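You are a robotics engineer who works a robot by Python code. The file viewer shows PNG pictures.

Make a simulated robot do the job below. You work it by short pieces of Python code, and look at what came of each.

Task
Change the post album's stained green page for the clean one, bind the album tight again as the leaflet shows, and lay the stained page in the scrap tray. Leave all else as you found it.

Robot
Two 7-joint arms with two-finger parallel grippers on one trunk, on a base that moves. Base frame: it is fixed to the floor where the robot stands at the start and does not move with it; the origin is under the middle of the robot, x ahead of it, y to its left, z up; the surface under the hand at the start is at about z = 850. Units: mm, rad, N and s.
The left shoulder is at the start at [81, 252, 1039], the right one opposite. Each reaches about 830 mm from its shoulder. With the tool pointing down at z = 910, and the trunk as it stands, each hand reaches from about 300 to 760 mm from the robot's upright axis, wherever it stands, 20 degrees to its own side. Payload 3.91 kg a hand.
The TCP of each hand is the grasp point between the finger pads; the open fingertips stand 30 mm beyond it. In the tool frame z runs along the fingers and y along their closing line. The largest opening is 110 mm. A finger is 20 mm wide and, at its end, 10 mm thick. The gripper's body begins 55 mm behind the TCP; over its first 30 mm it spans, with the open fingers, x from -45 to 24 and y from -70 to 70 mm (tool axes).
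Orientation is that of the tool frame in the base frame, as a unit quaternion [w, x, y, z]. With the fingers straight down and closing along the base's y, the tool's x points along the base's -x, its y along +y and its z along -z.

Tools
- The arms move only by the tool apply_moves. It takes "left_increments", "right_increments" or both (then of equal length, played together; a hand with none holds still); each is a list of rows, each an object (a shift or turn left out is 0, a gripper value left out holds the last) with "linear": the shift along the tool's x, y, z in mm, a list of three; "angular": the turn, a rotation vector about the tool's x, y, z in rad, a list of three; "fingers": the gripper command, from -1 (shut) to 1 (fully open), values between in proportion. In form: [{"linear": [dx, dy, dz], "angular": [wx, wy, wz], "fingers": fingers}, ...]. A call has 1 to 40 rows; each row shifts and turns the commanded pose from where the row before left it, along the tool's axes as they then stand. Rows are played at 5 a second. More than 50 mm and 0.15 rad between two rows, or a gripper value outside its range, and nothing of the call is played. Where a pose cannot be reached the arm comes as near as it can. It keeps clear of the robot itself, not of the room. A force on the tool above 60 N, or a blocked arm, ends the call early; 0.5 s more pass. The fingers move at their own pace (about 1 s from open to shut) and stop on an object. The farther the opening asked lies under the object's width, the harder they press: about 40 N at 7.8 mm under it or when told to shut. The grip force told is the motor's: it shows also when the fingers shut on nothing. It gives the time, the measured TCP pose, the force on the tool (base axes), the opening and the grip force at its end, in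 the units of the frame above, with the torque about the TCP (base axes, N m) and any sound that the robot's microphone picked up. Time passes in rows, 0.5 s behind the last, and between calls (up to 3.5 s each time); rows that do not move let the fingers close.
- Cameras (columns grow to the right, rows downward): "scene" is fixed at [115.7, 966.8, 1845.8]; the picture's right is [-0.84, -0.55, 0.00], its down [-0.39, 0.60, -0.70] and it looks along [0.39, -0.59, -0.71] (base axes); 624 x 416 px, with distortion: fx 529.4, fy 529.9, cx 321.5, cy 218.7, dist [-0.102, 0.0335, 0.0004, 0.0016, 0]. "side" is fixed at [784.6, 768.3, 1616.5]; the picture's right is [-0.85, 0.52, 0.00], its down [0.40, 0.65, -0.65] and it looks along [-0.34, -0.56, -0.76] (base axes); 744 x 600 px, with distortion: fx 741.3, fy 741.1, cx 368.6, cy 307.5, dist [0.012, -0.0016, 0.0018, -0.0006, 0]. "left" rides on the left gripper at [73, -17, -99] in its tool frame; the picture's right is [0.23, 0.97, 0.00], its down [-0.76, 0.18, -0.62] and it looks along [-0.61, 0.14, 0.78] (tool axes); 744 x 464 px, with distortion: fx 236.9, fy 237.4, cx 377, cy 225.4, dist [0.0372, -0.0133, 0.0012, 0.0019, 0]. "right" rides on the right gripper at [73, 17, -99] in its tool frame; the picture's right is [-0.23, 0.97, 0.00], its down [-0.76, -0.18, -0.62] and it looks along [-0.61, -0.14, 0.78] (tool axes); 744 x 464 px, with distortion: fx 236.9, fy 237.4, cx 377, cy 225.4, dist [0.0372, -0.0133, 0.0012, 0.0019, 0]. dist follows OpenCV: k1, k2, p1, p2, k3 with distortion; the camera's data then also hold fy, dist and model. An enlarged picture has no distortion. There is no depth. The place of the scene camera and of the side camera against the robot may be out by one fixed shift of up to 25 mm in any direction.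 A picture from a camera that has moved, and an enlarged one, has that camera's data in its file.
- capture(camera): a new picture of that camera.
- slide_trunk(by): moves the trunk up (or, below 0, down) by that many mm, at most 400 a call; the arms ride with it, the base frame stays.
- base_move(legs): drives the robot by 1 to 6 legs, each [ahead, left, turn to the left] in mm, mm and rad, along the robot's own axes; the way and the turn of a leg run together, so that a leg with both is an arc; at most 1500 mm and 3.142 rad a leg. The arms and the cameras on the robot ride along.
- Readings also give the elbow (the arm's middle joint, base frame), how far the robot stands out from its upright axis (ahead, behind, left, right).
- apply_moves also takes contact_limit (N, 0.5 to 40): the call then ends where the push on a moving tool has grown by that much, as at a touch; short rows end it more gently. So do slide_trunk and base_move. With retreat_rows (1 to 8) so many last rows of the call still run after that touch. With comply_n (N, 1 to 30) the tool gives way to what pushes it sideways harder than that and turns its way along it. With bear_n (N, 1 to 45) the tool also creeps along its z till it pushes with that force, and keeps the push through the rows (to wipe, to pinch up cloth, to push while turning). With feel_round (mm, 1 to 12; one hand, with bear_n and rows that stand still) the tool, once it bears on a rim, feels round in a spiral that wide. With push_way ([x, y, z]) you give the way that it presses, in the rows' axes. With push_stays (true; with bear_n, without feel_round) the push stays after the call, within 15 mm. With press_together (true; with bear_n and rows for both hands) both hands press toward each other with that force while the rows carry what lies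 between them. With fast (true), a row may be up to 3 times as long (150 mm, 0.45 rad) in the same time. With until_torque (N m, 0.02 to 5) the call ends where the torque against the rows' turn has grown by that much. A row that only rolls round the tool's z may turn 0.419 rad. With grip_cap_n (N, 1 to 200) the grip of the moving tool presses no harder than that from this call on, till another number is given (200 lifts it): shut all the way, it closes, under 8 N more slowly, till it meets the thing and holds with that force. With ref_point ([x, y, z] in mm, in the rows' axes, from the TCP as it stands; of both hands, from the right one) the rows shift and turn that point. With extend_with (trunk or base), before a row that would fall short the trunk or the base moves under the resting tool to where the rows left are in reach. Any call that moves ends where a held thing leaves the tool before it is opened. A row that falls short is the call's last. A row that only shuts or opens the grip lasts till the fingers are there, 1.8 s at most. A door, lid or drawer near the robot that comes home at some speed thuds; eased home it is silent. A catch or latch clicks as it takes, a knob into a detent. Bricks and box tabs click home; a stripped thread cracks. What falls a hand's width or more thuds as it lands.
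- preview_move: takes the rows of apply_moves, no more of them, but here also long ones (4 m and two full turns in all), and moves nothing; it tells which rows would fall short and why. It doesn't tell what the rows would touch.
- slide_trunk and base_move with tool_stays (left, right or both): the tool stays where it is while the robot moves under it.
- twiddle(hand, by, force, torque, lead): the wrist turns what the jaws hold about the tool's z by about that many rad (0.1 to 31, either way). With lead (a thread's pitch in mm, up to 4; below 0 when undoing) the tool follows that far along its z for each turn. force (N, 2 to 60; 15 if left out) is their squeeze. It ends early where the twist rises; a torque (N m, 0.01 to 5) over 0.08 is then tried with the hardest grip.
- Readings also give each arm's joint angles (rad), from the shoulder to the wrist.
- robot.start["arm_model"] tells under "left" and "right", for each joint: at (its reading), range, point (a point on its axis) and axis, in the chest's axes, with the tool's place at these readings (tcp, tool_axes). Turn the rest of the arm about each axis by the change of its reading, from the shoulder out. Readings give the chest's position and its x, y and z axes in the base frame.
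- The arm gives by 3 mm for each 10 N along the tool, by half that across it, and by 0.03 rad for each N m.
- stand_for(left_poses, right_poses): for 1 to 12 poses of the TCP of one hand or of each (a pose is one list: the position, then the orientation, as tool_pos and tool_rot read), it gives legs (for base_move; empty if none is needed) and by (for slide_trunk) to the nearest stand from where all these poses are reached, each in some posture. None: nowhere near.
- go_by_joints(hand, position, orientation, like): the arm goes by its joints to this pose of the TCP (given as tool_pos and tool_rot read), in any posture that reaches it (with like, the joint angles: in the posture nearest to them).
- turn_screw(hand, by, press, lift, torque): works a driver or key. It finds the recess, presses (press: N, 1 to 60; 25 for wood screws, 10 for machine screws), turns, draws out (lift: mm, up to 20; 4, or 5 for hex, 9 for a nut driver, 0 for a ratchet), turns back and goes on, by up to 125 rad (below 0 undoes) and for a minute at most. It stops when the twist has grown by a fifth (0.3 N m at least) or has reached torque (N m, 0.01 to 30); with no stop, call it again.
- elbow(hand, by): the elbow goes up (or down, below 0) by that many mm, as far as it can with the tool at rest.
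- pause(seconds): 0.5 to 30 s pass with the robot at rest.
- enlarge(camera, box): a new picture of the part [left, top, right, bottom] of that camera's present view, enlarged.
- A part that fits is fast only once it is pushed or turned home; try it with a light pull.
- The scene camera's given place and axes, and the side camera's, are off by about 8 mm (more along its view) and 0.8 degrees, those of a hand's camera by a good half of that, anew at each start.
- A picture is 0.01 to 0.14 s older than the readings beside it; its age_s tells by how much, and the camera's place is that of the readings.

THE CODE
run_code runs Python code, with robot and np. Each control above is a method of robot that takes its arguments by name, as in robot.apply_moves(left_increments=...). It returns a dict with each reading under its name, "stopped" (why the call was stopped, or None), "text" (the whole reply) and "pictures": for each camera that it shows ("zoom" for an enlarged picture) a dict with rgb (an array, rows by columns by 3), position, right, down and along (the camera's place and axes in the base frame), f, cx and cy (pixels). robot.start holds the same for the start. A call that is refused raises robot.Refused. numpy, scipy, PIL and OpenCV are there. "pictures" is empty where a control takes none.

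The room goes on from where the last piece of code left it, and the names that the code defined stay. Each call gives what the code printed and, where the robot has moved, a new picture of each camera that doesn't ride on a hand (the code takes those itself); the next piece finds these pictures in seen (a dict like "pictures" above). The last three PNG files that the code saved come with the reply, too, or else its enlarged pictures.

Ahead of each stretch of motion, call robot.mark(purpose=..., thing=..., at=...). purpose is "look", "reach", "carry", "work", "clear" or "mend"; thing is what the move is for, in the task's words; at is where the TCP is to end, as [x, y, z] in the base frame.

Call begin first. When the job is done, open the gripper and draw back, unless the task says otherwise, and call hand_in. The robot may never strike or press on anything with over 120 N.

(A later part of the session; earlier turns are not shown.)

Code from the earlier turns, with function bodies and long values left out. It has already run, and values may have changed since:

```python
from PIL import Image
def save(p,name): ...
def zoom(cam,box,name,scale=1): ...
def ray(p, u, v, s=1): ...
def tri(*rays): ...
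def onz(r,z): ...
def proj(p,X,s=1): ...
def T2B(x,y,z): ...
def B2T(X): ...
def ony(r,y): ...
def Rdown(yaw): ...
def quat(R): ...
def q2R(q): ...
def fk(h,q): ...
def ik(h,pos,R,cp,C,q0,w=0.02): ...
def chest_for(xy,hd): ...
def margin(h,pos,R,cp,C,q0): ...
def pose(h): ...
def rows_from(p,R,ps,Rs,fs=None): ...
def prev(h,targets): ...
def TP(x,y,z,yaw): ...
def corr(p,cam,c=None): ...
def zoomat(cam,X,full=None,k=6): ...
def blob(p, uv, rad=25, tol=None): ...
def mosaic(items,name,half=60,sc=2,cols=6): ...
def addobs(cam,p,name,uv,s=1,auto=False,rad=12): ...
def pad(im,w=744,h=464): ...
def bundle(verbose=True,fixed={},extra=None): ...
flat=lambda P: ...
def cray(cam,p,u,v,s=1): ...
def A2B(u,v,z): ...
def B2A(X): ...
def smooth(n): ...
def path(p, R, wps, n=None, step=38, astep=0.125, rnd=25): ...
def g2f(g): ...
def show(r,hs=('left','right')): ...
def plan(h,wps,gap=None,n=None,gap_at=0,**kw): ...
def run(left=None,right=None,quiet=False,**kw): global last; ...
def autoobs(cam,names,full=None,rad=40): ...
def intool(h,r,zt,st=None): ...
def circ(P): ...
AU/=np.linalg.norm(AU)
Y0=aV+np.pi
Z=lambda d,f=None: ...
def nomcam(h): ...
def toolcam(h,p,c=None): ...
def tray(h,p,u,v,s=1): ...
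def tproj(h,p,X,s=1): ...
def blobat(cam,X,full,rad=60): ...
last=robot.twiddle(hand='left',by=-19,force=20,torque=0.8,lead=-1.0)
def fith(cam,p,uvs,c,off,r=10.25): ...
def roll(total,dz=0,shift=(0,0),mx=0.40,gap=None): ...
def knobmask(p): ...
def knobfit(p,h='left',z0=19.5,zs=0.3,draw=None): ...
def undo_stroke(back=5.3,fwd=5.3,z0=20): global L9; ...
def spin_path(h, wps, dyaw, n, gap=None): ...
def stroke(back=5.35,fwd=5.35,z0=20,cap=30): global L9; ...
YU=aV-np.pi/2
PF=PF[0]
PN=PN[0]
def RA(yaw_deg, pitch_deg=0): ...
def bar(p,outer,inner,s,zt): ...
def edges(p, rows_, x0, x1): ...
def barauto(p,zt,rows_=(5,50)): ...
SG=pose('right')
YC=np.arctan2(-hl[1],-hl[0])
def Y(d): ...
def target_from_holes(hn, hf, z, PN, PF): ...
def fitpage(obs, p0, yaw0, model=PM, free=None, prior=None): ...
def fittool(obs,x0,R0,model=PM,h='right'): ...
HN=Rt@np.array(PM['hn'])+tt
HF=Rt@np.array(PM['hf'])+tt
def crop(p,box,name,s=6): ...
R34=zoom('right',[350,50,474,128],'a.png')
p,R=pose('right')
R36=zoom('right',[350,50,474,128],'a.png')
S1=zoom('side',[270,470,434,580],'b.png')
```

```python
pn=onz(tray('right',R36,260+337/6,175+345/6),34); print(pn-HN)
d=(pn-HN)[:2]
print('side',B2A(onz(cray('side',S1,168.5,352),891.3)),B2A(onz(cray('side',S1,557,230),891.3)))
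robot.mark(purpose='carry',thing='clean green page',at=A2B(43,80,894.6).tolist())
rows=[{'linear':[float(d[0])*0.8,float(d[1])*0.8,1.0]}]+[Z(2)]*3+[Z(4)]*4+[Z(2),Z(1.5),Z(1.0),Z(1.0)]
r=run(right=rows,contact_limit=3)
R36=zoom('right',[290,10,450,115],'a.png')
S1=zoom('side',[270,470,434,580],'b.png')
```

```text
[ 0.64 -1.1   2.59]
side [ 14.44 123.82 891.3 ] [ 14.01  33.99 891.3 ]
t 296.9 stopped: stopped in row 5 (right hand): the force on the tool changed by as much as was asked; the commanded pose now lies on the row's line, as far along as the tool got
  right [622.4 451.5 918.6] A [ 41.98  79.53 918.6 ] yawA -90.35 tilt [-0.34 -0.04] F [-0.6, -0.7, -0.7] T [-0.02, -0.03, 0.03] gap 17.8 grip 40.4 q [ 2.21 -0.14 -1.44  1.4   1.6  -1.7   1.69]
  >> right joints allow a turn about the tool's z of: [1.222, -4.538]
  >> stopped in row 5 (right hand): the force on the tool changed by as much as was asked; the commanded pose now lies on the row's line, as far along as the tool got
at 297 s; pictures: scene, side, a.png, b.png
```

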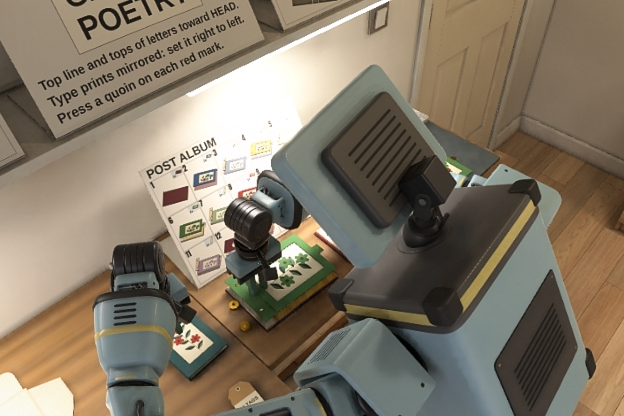

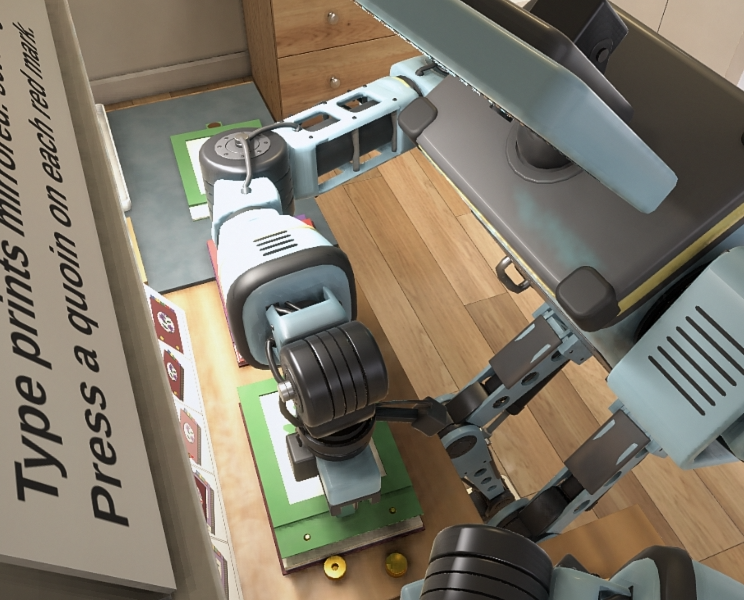

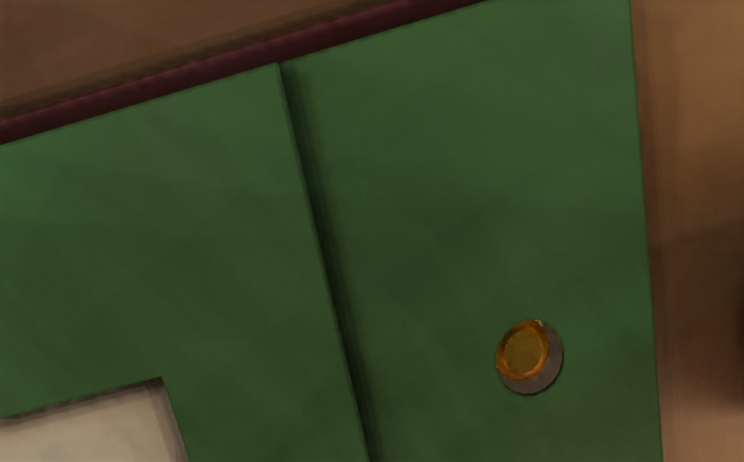

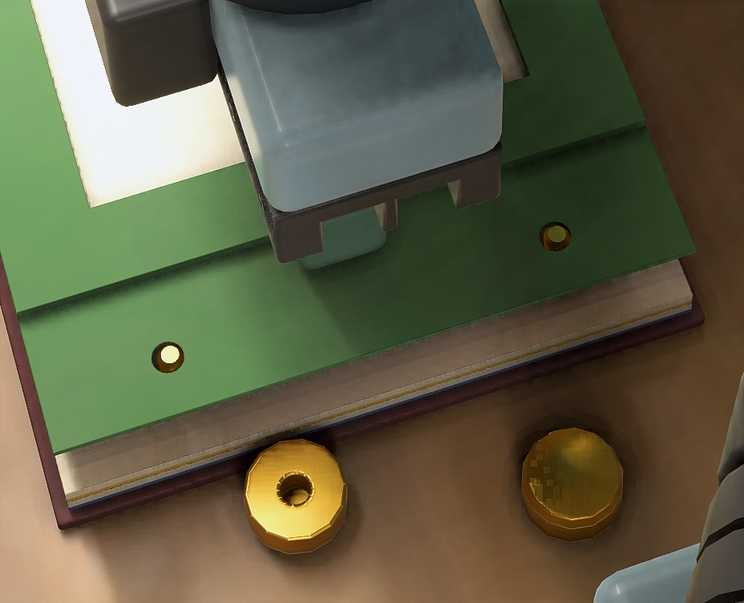

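```python
pn=onz(tray('right',R36,522.5,349.5),31.2); print(pn-HN)
d=(pn-HN)[:2]
rows=[{'linear':[float(d[0]),float(d[1]),0.0]},Z(1.0),Z(1.5),Z(2.5)]+[Z(4)]*4+[Z(1.5),Z(1.0),Z(1.0)]
r=run(right=rows,contact_limit=5,comply_n=2)
R36=zoom('right',[290,10,450,115],'a.png')
S1=zoom('side',[270,470,434,580],'b.png')
```

```text
[ 0.91 -0.81 -0.21]
t 298.2 stopped: stopped in row 5 (right hand): the force on the tool changed by as much as was asked; the commanded pose now lies on the row's line, as far along as the tool got
  right [622.2 450.7 918.3] A [ 42.81  79.52 918.3 ] yawA -90.22 tilt [-0.44 -0.16] F [0.1, 0.2, -0.6] T [0.03, 0.0, -0.05] gap 17.8 grip 40.2 q [ 2.21 -0.14 -1.43  1.4   1.6  -1.7   1.7 ]
  >> right joints allow a turn about the tool's z of: [1.222, -4.712]
  >> stopped in row 5 (right hand): the force on the tool changed by as much as was asked; the commanded pose now lies on the row's line, as far along as the tool got
at 298 s; pictures: scene, side, a.png, b.png
```

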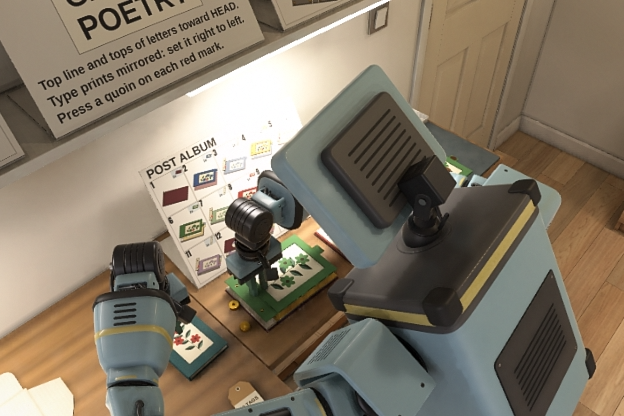

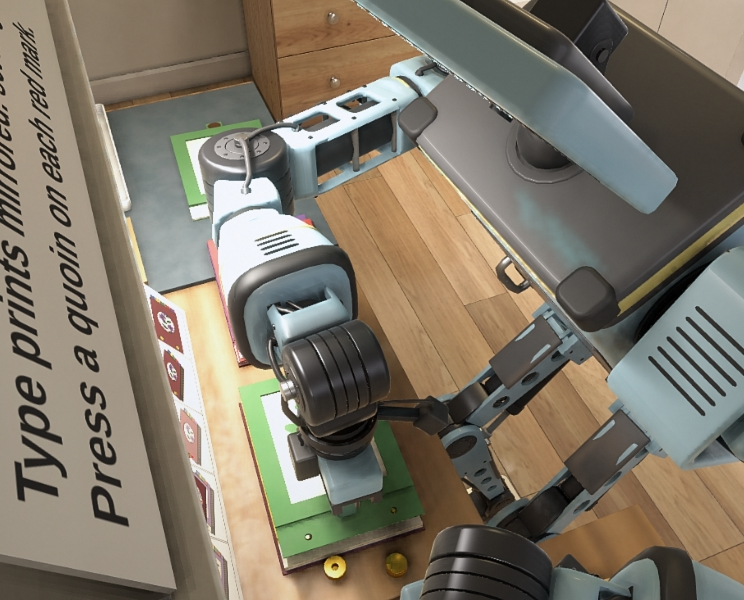

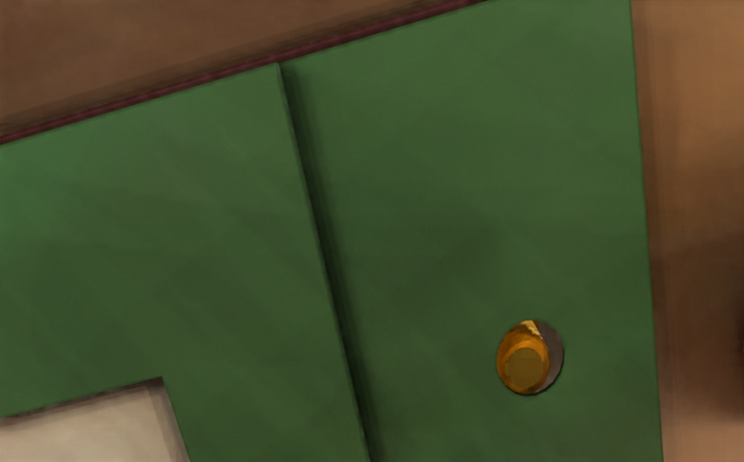

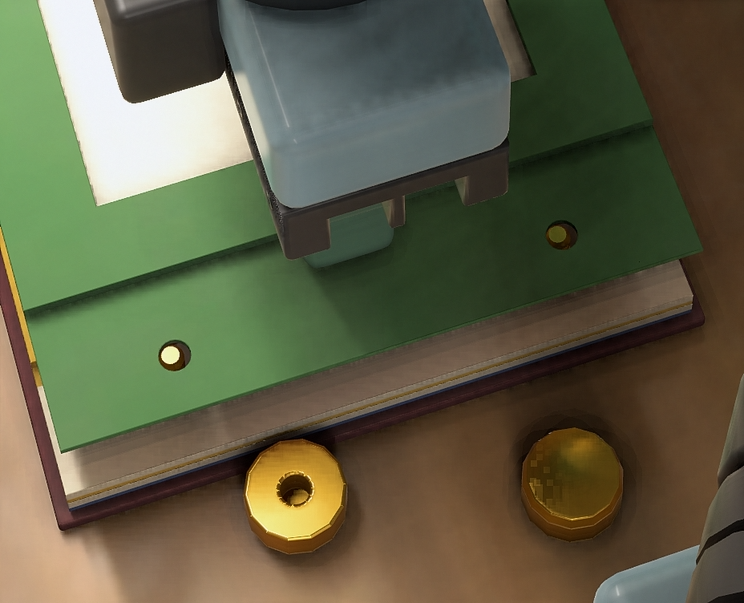

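```python
pn=onz(tray('right',R36,523.5,368),31.2); print(pn-HN)
d=(pn-HN)[:2]
r=run(right=[{'linear':[float(d[0])*0.8,float(d[1])*0.8,0.0]}])
R36=zoom('right',[350,50,474,128],'a.png'); crop(R36,(260,175,400,295),'a.png',5)
S1=zoom('side',[270,470,434,580],'b.png')
```

```text
[-0.83 -0.97 -0.21]
t 298.7 stopped: None
  right [621.8 449.4 916.8] A [ 44.16  79.41 916.8 ] yawA -90.22 tilt [-0.44 -0.16] F [0.1, 0.3, 0.0] T [0.05, 0.03, 0.0] gap 17.8 grip 39.9 q [ 2.21 -0.14 -1.43  1.41  1.6  -1.7   1.7 ]
  >> right joints allow a turn about the tool's z of: [1.222, -4.712]
at 299 s; pictures: scene, side, a.png, b.png
```

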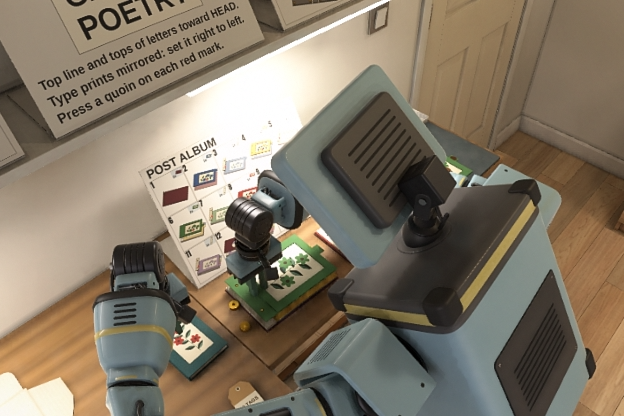

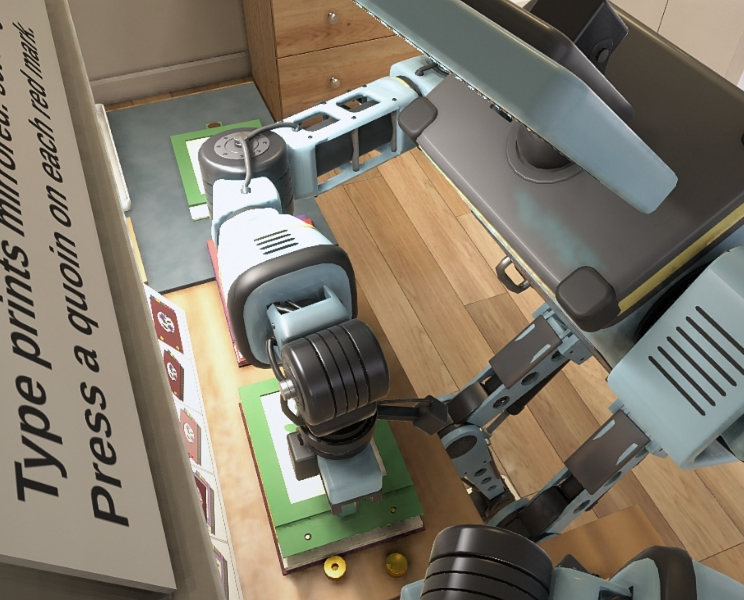

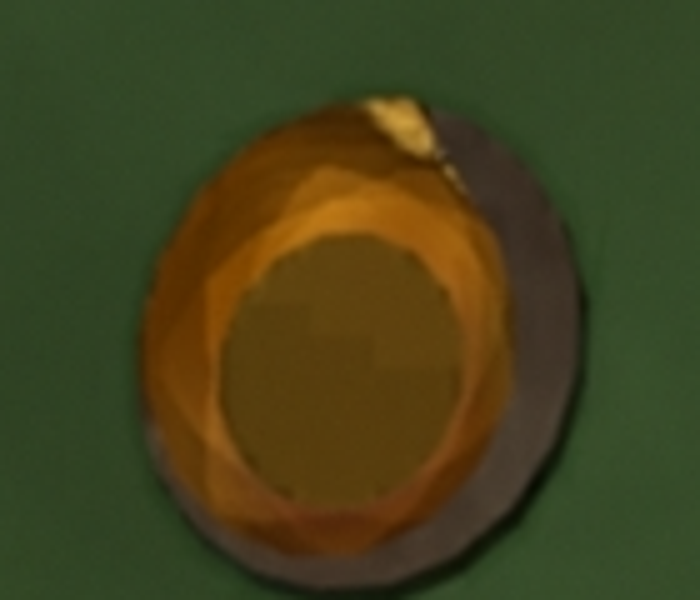

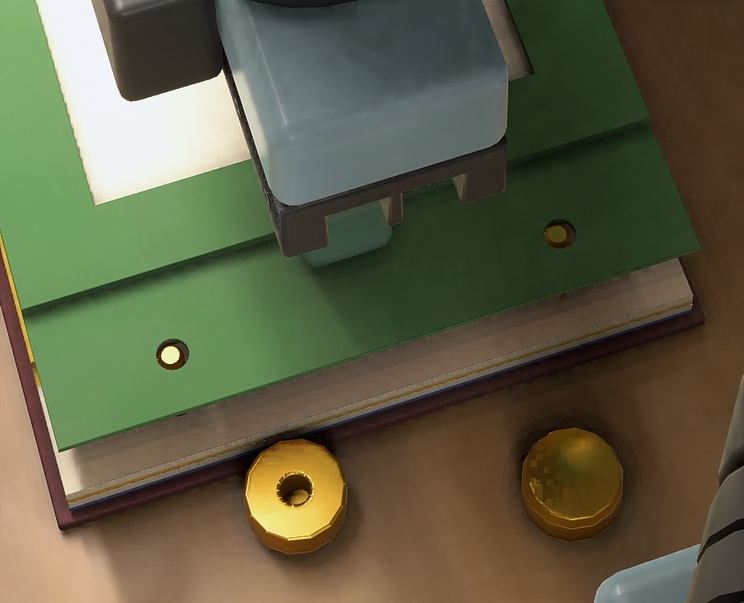

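```python
rows=[{'linear':[-0.25,-0.35,0.7]},Z(1.0),Z(1.5),Z(2.5)]+[Z(4)]*3+[Z(3),Z(1.5),Z(1.0),Z(1.0)]
r=run(right=rows,contact_limit=8,comply_n=1.5)
R36=zoom('right',[290,10,450,115],'a.png')
S1=zoom('side',[270,470,434,580],'b.png')
```

```text
t 301.2 stopped: None
  right [623.2 449.7 895.8] A [ 43.56  80.71 895.8 ] yawA -90.22 tilt [-0.22 -0.14] F [2.3, -1.8, 3.7] T [-0.08, 0.13, 0.06] gap 17.8 grip 39.8 q [ 2.17 -0.14 -1.46  1.41  1.57 -1.68  1.7 ]
  >> right joints allow a turn about the tool's z of: [1.222, -4.712]
at 301 s; pictures: scene, side, a.png, b.png
```

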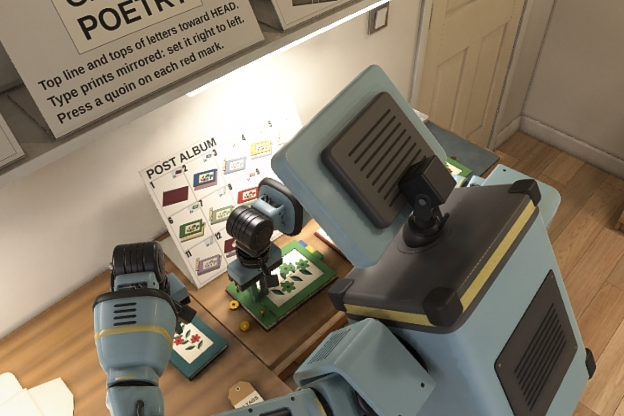

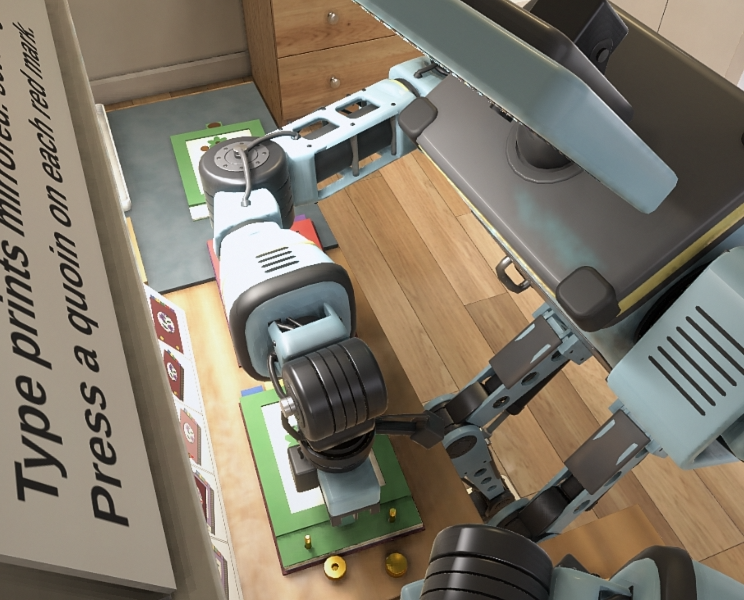

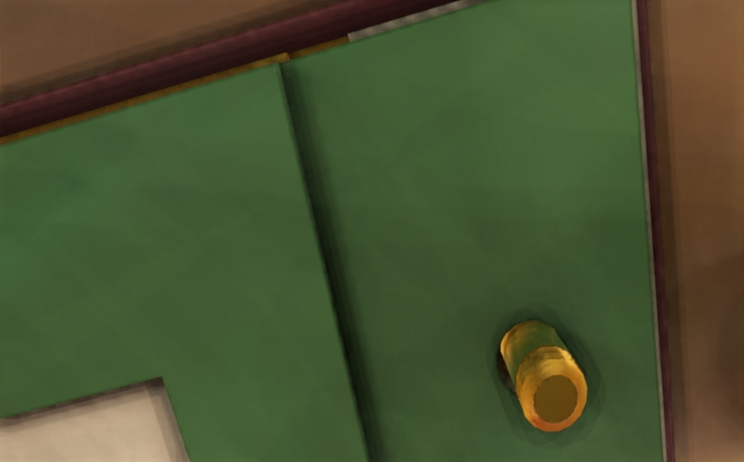

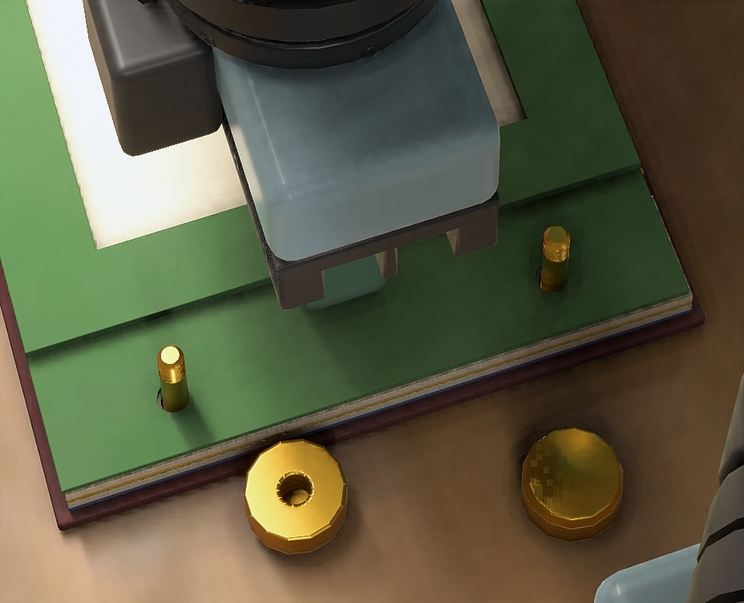

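```python
p,R=pose('right')
RY0=Rdown(Y0) if np.isscalar(Y0) else Y0
print(Y0 if np.isscalar(Y0) else '', YU, YC, B2A(SG) if np.ndim(SG)==1 else SG)
for V in (78,90,100,110):
    print(V,prev('right',[(A2B(43,80,925),RY0),(A2B(300,V,925),RY0),(A2B(555,V,900),RY0),(A2B(545,V,888),RY0),(A2B(545,V,910),RY0),(A2B(300,V,910),RY0),(A2B(100,V,922),RY0),(A2B(12,V,922),RY0),(A2B(12,V,895),RY0)]))
S2=zoom('side',[150,100,330,240],'a.png')
```

```text
Traceback (most recent call last):
  File "code99", line 3, in <module>
    print(Y0 if np.isscalar(Y0) else '', YU, YC, B2A(SG) if np.ndim(SG)==1 else SG)
                                                            ~~~~~~~^^^^
ValueError: setting an array element with a sequence. The requested array has an inhomogeneous shape after 2 dimensions. The detected shape was (2, 3) + inhomogeneous part.
at 301 s; pictures: none, as the robot has not moved
```

```python
print(Y0, YU, YC, B2A(SG[0]))
for V in (78,90,100,110):
    print(V,prev('right',[(A2B(43,80,925),RY0),(A2B(300,V,925),RY0),(A2B(555,V,900),RY0),(A2B(545,V,888),RY0),(A2B(545,V,910),RY0),(A2B(300,V,910),RY0),(A2B(100,V,922),RY0),(A2B(12,V,922),RY0),(A2B(12,V,895),RY0)]))
S2=zoom('side',[150,100,330,240],'a.png')
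```

```text
2.919105896389016 -1.7932830839956737 -1.7475722310174828 [638.13 138.22 890.2 ]
78 every row is in reach
90 every row is in reach
100 every row is in reach
110 right hand would fall short: row 8 (row 8: the arm would meet the robot's body; short by 4.0 mm and 0.0 rad; the last pose is in reach with the trunk moved by 50.0 mm; with extend_with the robot looks for a place from which the rows are in reach)
at 301 s; pictures: scene, side, a.png
```

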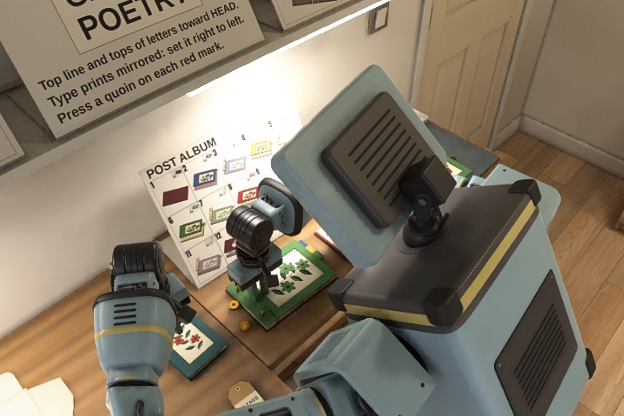

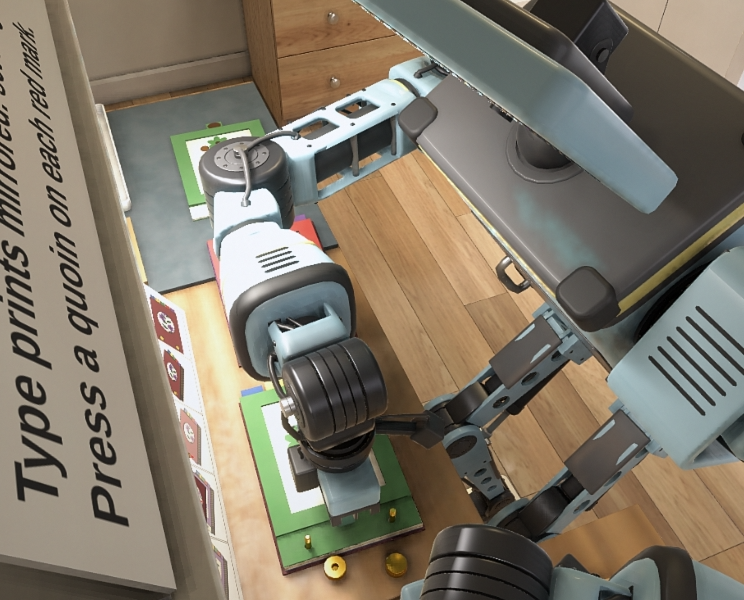

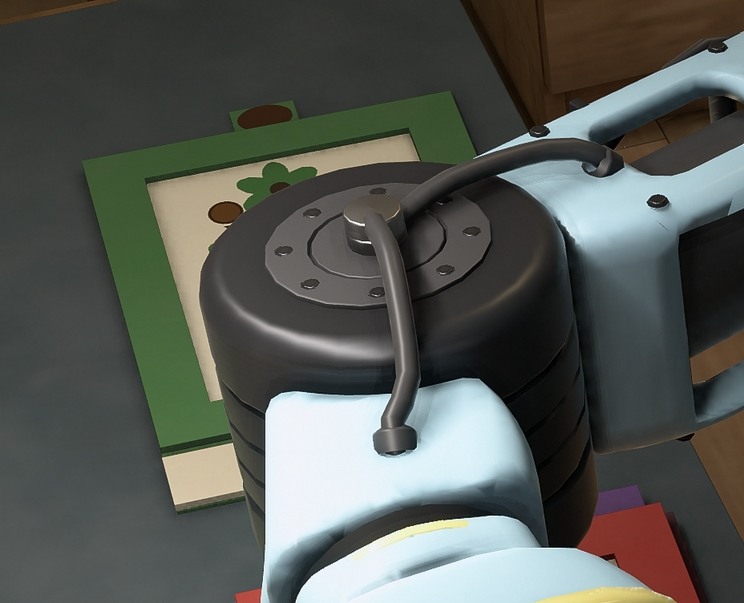

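```python
robot.mark(purpose='clear',thing='clean green page',at=A2B(43,80,908).tolist())
r=run(right=[Z(-0.8),{'fingers':g2f(29)}],quiet=True)
robot.mark(purpose='reach',thing='spacer on the stained page',at=A2B(555,75,902).tolist())
rows=plan('right',[(A2B(45,80,914),RY0),(A2B(200,78,918),RY0),(A2B(500,75,916),RY0),(A2B(555,75,902),RY0)],gap=1,gap_at=6,step=44,rnd=14)
r=run(right=rows)
R37=zoom('right',[270,10,470,135],'a.png'); R38=zoom('right',[280,140,470,260],'b.png')
S1=zoom('side',[220,350,450,590],'c.png')
```

```text
t 305.5 stopped: None
  right [504.2 -47.6 897.4] A [554.86  74.38 897.4 ] yawA -90.11 tilt [-0.34 -0.04] F [0.6, -0.4, 0.4] T [-0.01, -0.04, -0.01] gap 0.0 grip 31.0 q [ 1.99  1.5  -1.24  2.32  1.68 -1.7   0.97]
  >> right joints allow a turn about the tool's z of: [1.92, -3.84]
at 306 s; pictures: scene, side, a.png, b.png, c.png
```

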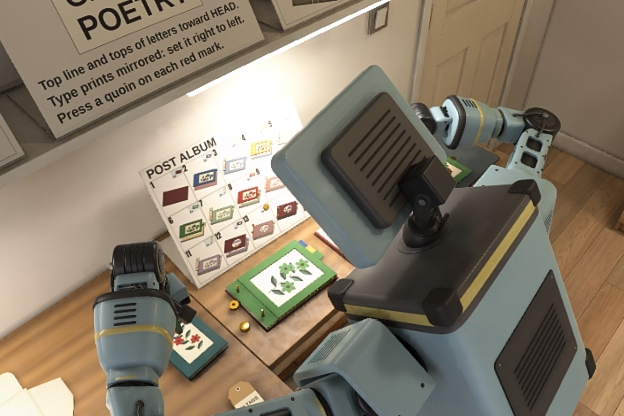

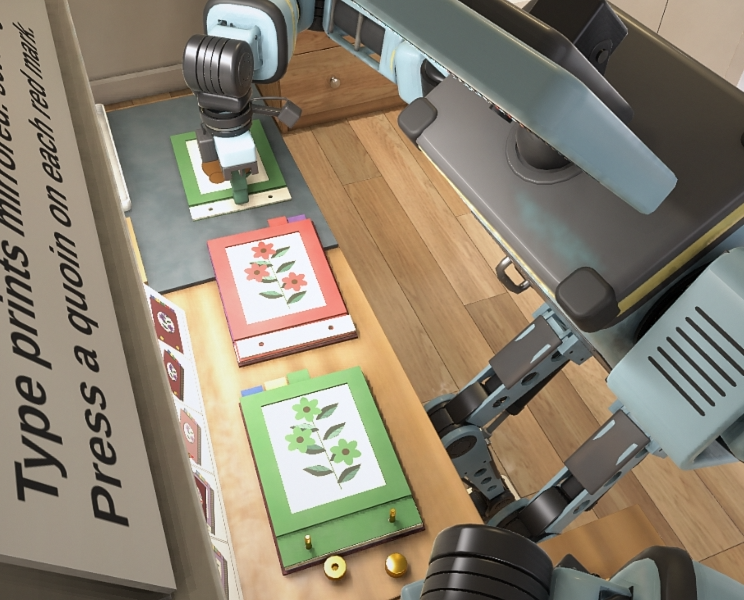

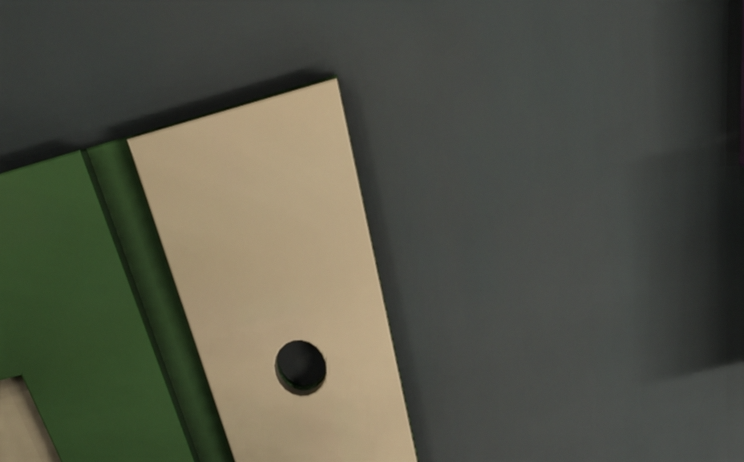

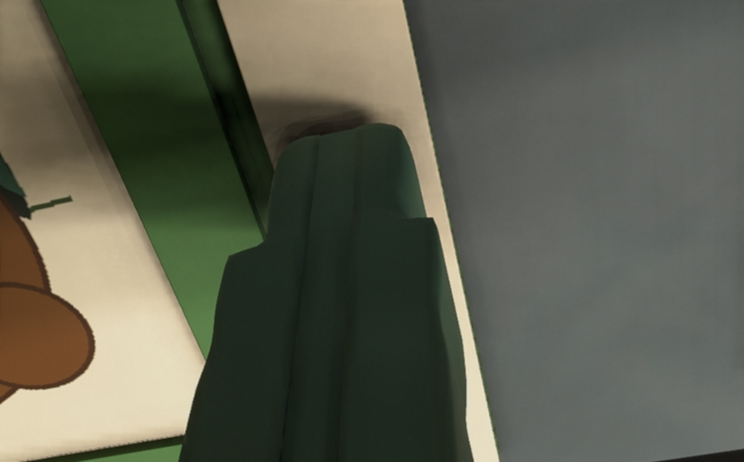

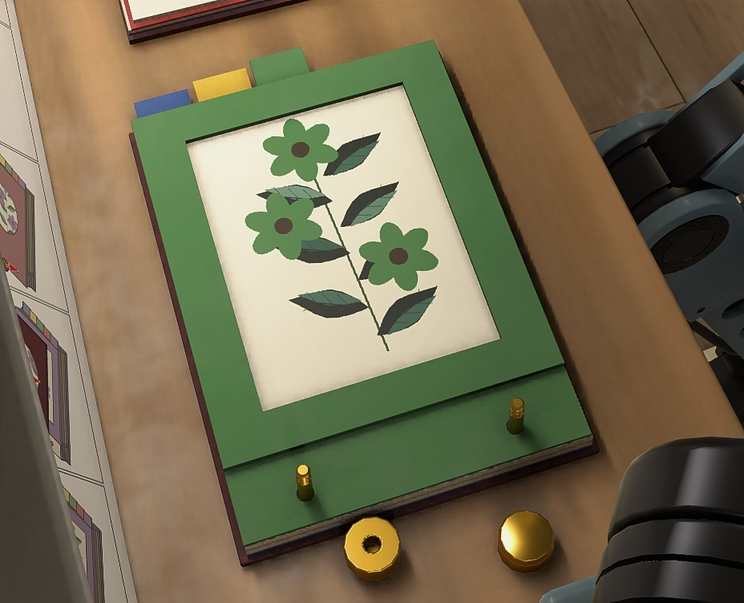

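```python
for zt in (35,36,37,38):
    pts={n:onz(tray('right',R37,*uv),zt) for n,uv in dict(sn=(337,78),inn=(128,140),h=(301,367.5),fn=(83,150),wn=(22,376),so=(416,461),si=(234,461)).items()}
    pts['so2']=onz(tray('right',R38,497,460),zt); pts['si2']=onz(tray('right',R38,272,168),zt)
    print(zt,{k:v[:2].round(2).tolist() for k,v in pts.items()})
```

```text
35 {'sn': [72.24, 13.39], 'inn': [72.24, -12.6], 'h': [43.42, 0.35], 'fn': [72.54, -18.3], 'wn': [50.95, -37.66], 'so': [27.55, 13.11], 'si': [33.45, -12.89], 'so2': [-72.11, 12.62], 'si2': [3.53, -13.0]}
36 {'sn': [72.26, 13.34], 'inn': [72.26, -12.85], 'h': [43.22, 0.2], 'fn': [72.57, -18.59], 'wn': [50.81, -38.11], 'so': [27.23, 13.05], 'si': [33.17, -13.14], 'so2': [-73.18, 12.56], 'si2': [3.03, -13.26]}
37 {'sn': [72.28, 13.28], 'inn': [72.28, -13.1], 'h': [43.02, 0.04], 'fn': [72.59, -18.89], 'wn': [50.67, -38.55], 'so': [26.91, 12.99], 'si': [32.9, -13.4], 'so2': [-74.25, 12.5], 'si2': [2.53, -13.52]}
38 {'sn': [72.3, 13.23], 'inn': [72.3, -13.35], 'h': [42.82, -0.11], 'fn': [72.61, -19.18], 'wn': [50.53, -38.99], 'so': [26.59, 12.93], 'si': [32.63, -13.65], 'so2': [-75.32, 12.44], 'si2': [2.03, -13.77]}
at 306 s; pictures: none, as the robot has not moved
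```

```python
p,R=pose('right')
robot.mark(purpose='work',thing='spacer on the stained page',at=(p+R@np.array([0,10,7])).tolist())
r=run(right=[Z(3),Z(2),Z(1.5),Z(1),Z(1)],contact_limit=2)
r=run(right=[{},{'linear':[0,2,0]},{'linear':[0,3,0]},{'linear':[0,3.5,0]},{'linear':[0,2.5,0]}],bear_n=3)
R37=zoom('right',[270,10,470,135],'a.png'); R38=zoom('right',[280,140,470,260],'b.png')
```

```text
t 306.8 stopped: stopped in row 4 (right hand): the force on the tool changed by as much as was asked; the commanded pose now lies on the row's line, as far along as the tool got
  right [504.  -48.2 892.8] A [555.49  74.31 892.8 ] yawA -90.11 tilt [-0.34 -0.04] F [-1.1, 0.7, -0.2] T [0.03, 0.0, 0.04] gap 0.0 grip 30.5 q [ 1.98  1.5  -1.24  2.32  1.67 -1.69  0.97]
  >> right joints allow a turn about the tool's z of: [1.92, -3.84]
  >> stopped in row 4 (right hand): the force on the tool changed by as much as was asked; the commanded pose now lies on the row's line, as far along as the tool got
t 308.1 stopped: None
  right [505.4 -38.5 893.2] A [545.72  73.54 893.2 ] yawA -90.22 tilt [-0.1  -0.13] F [-0.3, -2.2, 2.3] T [-0.05, 0.01, 0.0] gap 0.0 grip 31.7 q [ 1.98  1.47 -1.24  2.33  1.67 -1.7   1.01]
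  >> right joints allow a turn about the tool's z of: [1.92, -4.014]
at 308 s; pictures: scene, side, a.png, b.png
```

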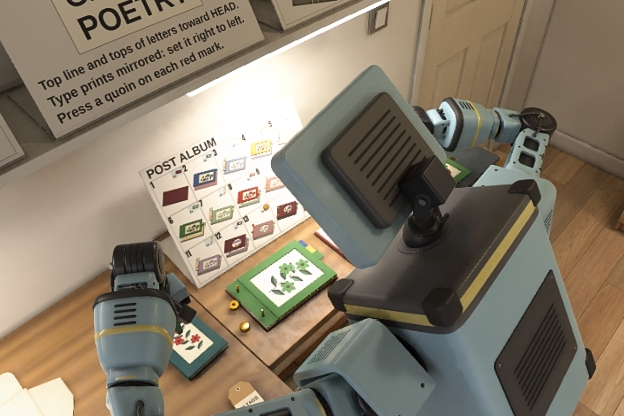

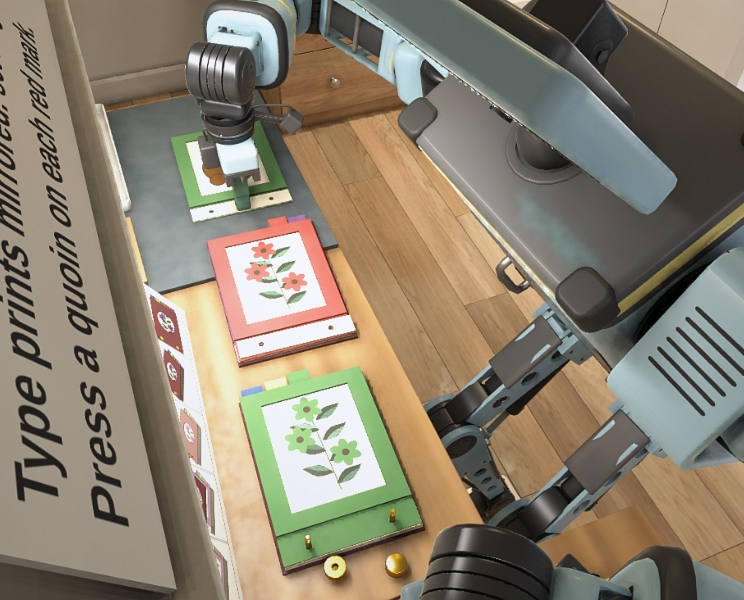

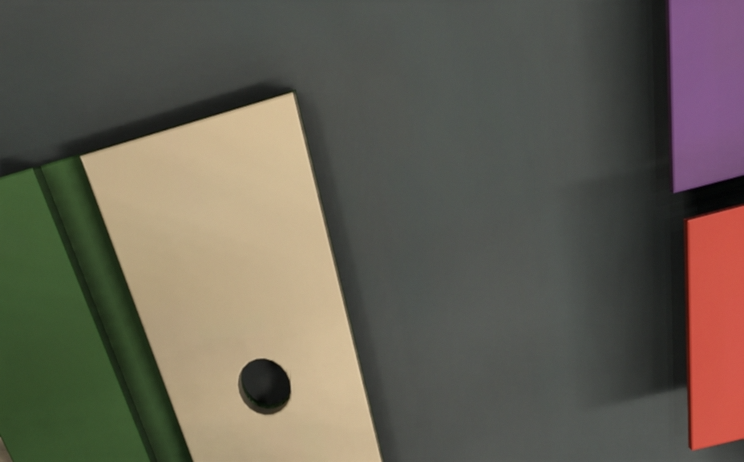

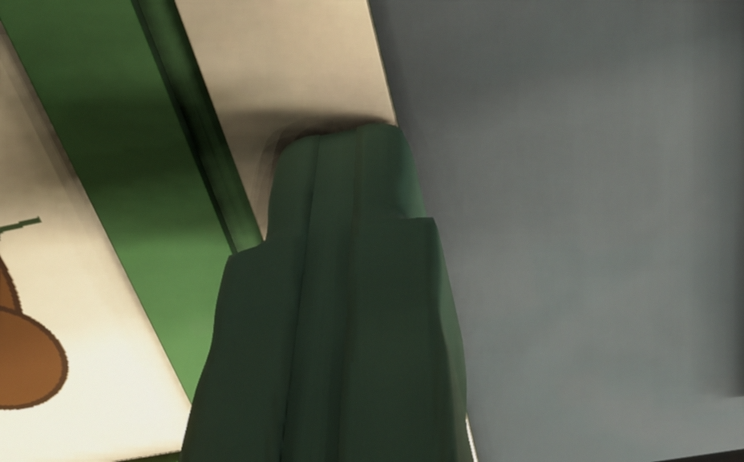

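```python
for zt in (30,31):
    pts={n:onz(tray('right',R37,*uv),zt) for n,uv in dict(sn=(293,93),inn=(80,156),h=(265,386),fn=(34,169),so=(380,461),si=(194,461)).items()}
    pts['wi']=onz(tray('right',R38,0,20),zt); pts['wi2']=onz(tray('right',R38,190,400),zt);pts['si2']=onz(tray('right',R38,262,235),zt)
    print(zt,{k:v[:2].round(2).tolist() for k,v in pts.items()})
```

```text
30 {'sn': [71.98, 8.5], 'inn': [71.99, -17.41], 'h': [43.28, -4.25], 'fn': [72.04, -23.23], 'so': [30.26, 8.45], 'si': [36.06, -17.12], 'wi': [36.76, -42.12], 'wi2': [-37.8, -41.43], 'si2': [-5.45, -16.97]}
31 {'sn': [72.0, 8.4], 'inn': [72.0, -17.71], 'h': [43.07, -4.45], 'fn': [72.06, -23.58], 'so': [29.95, 8.35], 'si': [35.8, -17.42], 'wi': [36.5, -42.61], 'wi2': [-38.65, -41.92], 'si2': [-6.04, -17.27]}
at 308 s; pictures: none, as the robot has not moved
```

```python
p,R=pose('right')
robot.mark(purpose='work',thing='spacer on the stained page',at=(p+R@np.array([0,-17.5,0])).tolist())
r=run(right=[Z(-3),{'linear':[0,-9,-0.7],'fingers':g2f(14)},{'linear':[0,-8.5,0.7]},Z(1.8)],quiet=True)
r=run(right=[{},{},{},{}],bear_n=7,push_stays=True)
R37=zoom('right',[240,10,440,135],'a.png'); R38=zoom('right',[280,140,470,260],'b.png')
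```

```text
t 310.3 stopped: None
  right [502.7 -55.2 891.5] A [562.61  74.59 891.5 ] yawA -90.22 tilt [-0.11 -0.01] F [-0.5, -0.2, 6.5] T [0.0, 0.06, -0.05] gap 14.1 grip 0.0 q [ 1.97  1.52 -1.23  2.31  1.67 -1.69  0.95]
  >> right joints allow a turn about the tool's z of: [1.92, -3.84]
at 310 s; pictures: scene, side, a.png, b.png
```

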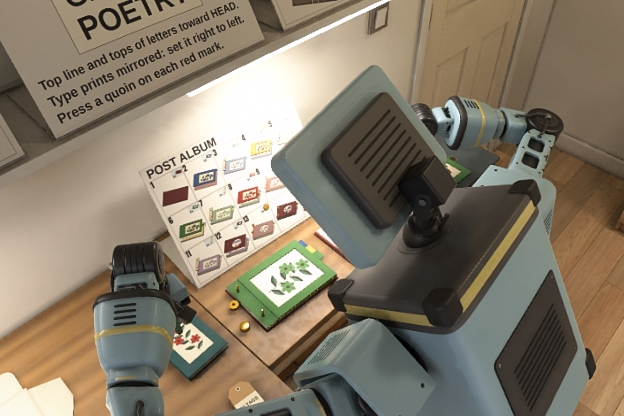

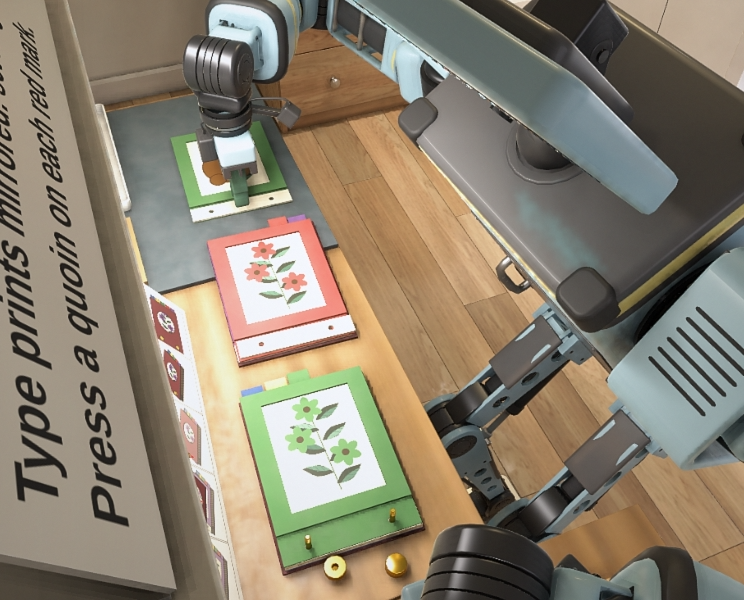

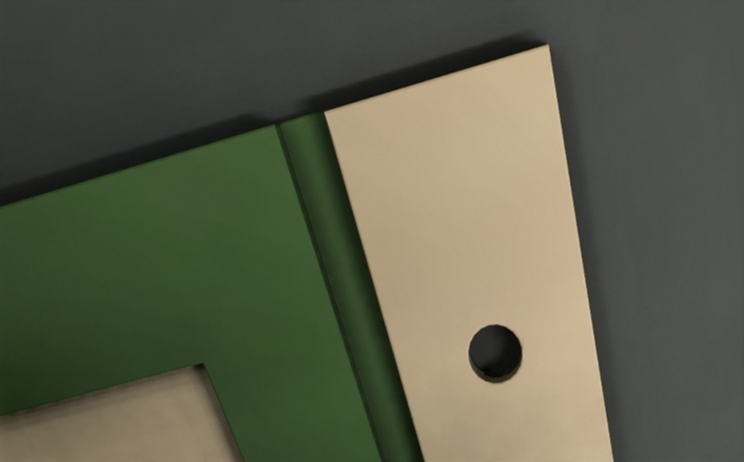

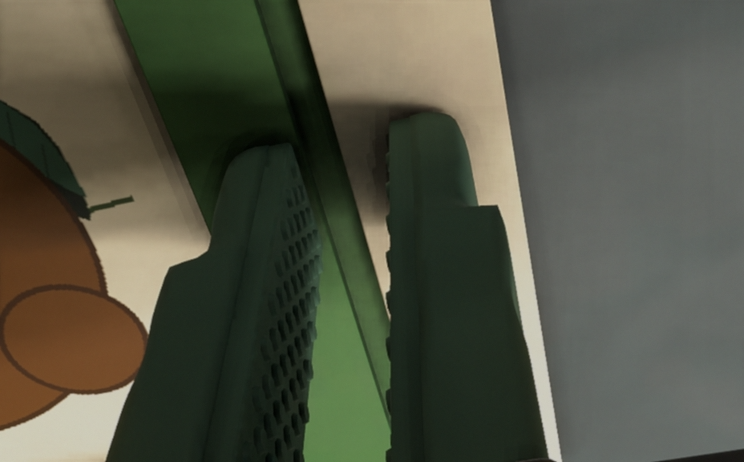

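```python
r=run(right=[{'fingers':g2f(g)} for g in (18.5,23,27.5,32)]+[{}],bear_n=7)
R37=zoom('right',[260,10,460,135],'a.png'); R38=zoom('right',[280,140,470,260],'b.png')
```

```text
t 312.1 stopped: None
  right [503.  -53.3 892.8] A [560.69  74.46 892.8 ] yawA -90.34 tilt [-0.14  0.22] F [1.5, 0.7, 8.5] T [-0.02, 0.05, -0.04] gap 31.6 grip 0.1 q [ 1.96  1.52 -1.23  2.32  1.66 -1.68  0.95]
  >> right joints allow a turn about the tool's z of: [1.92, -3.84]
at 312 s; pictures: scene, side, a.png, b.png
```

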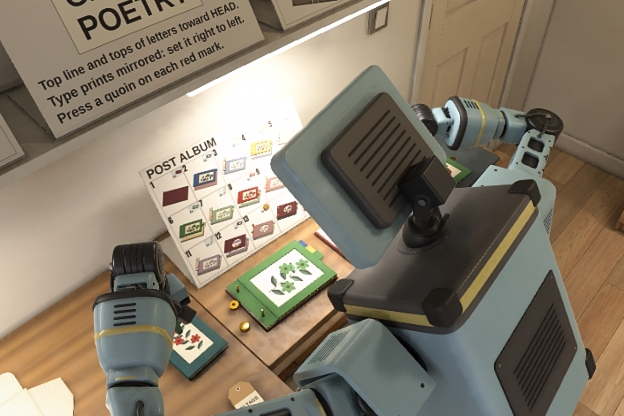

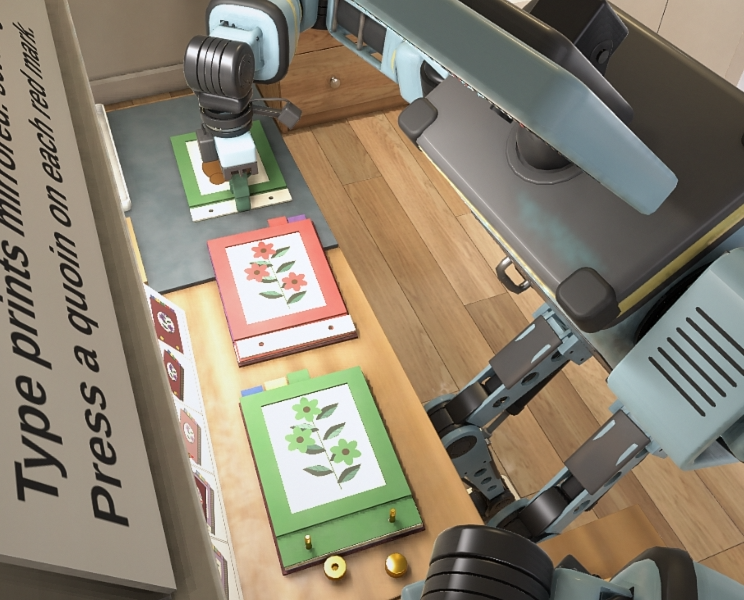

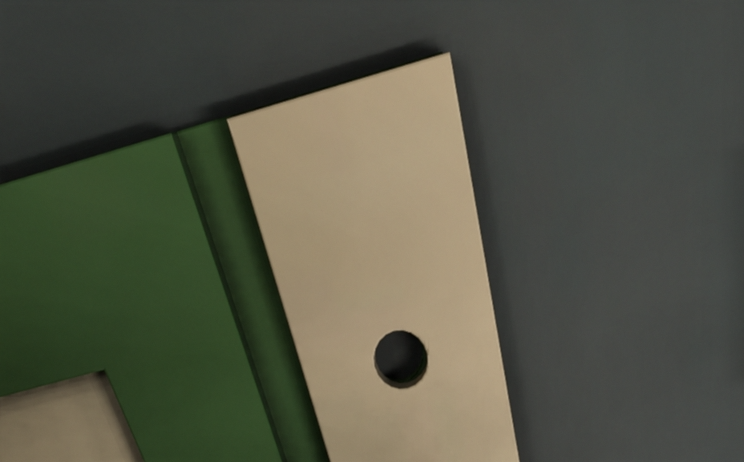

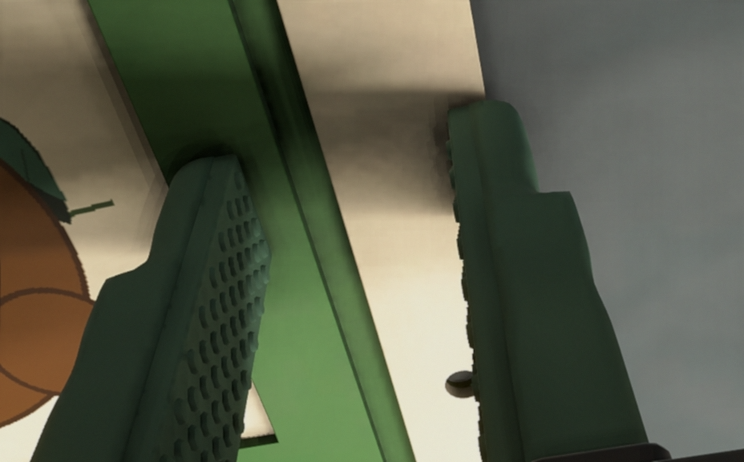

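```python
pts={n:onz(tray('right',R37,*uv),30.5) for n,uv in dict(sn=(450,52),inn=(227,119),h=(401,359),fn=(174,134),so=(519,461),si=(328,461)).items()}
pts['si2']=onz(tray('right',R38,415,461),30.5); pts['hf']=onz(tray('right',R38,461,384),30.5)
print({k:v[:2].round(2).tolist() for k,v in pts.items()})
S2=zoom('side',[100,100,330,290],'a.png')
for uv in [(128,220),(133,218),(145,280),(131,210),(339,246),(290,130)]:
    print(uv,B2A(onz(cray('side',seen['side'],*uv),860)))
for V,Vg,V0 in ((56,-13,161),(100,161,-13)):
    print(V,prev('right',[(A2B(552,V0,896),RY0),(A2B(552,V0,890),RY0),(A2B(552,Vg,889),RY0),(A2B(545,Vg,910),RY0),(A2B(400,V,910),RY0),(A2B(300,V,910),RY0),(A2B(200,V,910),RY0),(A2B(100,V,922),RY0),(A2B(50,V,922),RY0),(A2B(12,V,922),RY0),(A2B(12,V,897),RY0)]))
```

```text
{'sn': [72.46, 22.44], 'inn': [72.4, -3.71], 'h': [43.49, 9.5], 'fn': [72.46, -10.19], 'so': [26.95, 22.49], 'si': [32.92, -3.84], 'si2': [-63.98, -3.25], 'hf': [-45.47, 9.31]}
(128, 220) [569.95 238.1  860.  ]
(133, 218) [571.97 230.73 860.  ]
(145, 280) [443.13 231.04 860.  ]
(131, 210) [590.3  231.31 860.  ]
(339, 246) [422.08 -35.19 860.  ]
(290, 130) [704.89 -39.29 860.  ]
56 right hand would fall short: row 3, 4, 5, 10 (row 3: joint 4 at its end (1 is at the shoulder); short by 30.0 mm and 0.0 rad; another posture of the arm reaches the last pose; with extend_with the robot looks for a place from which the rows are in reach)
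100 right hand would fall short: row 1, 2, 10 (row 1: joint 4 at its end (1 is at the shoulder); short by 28.0 mm and 0.0 rad; another posture of the arm reaches the last pose; with extend_with the robot looks for a place from which the rows are in reach)
at 312 s; pictures: scene, side, a.png
```

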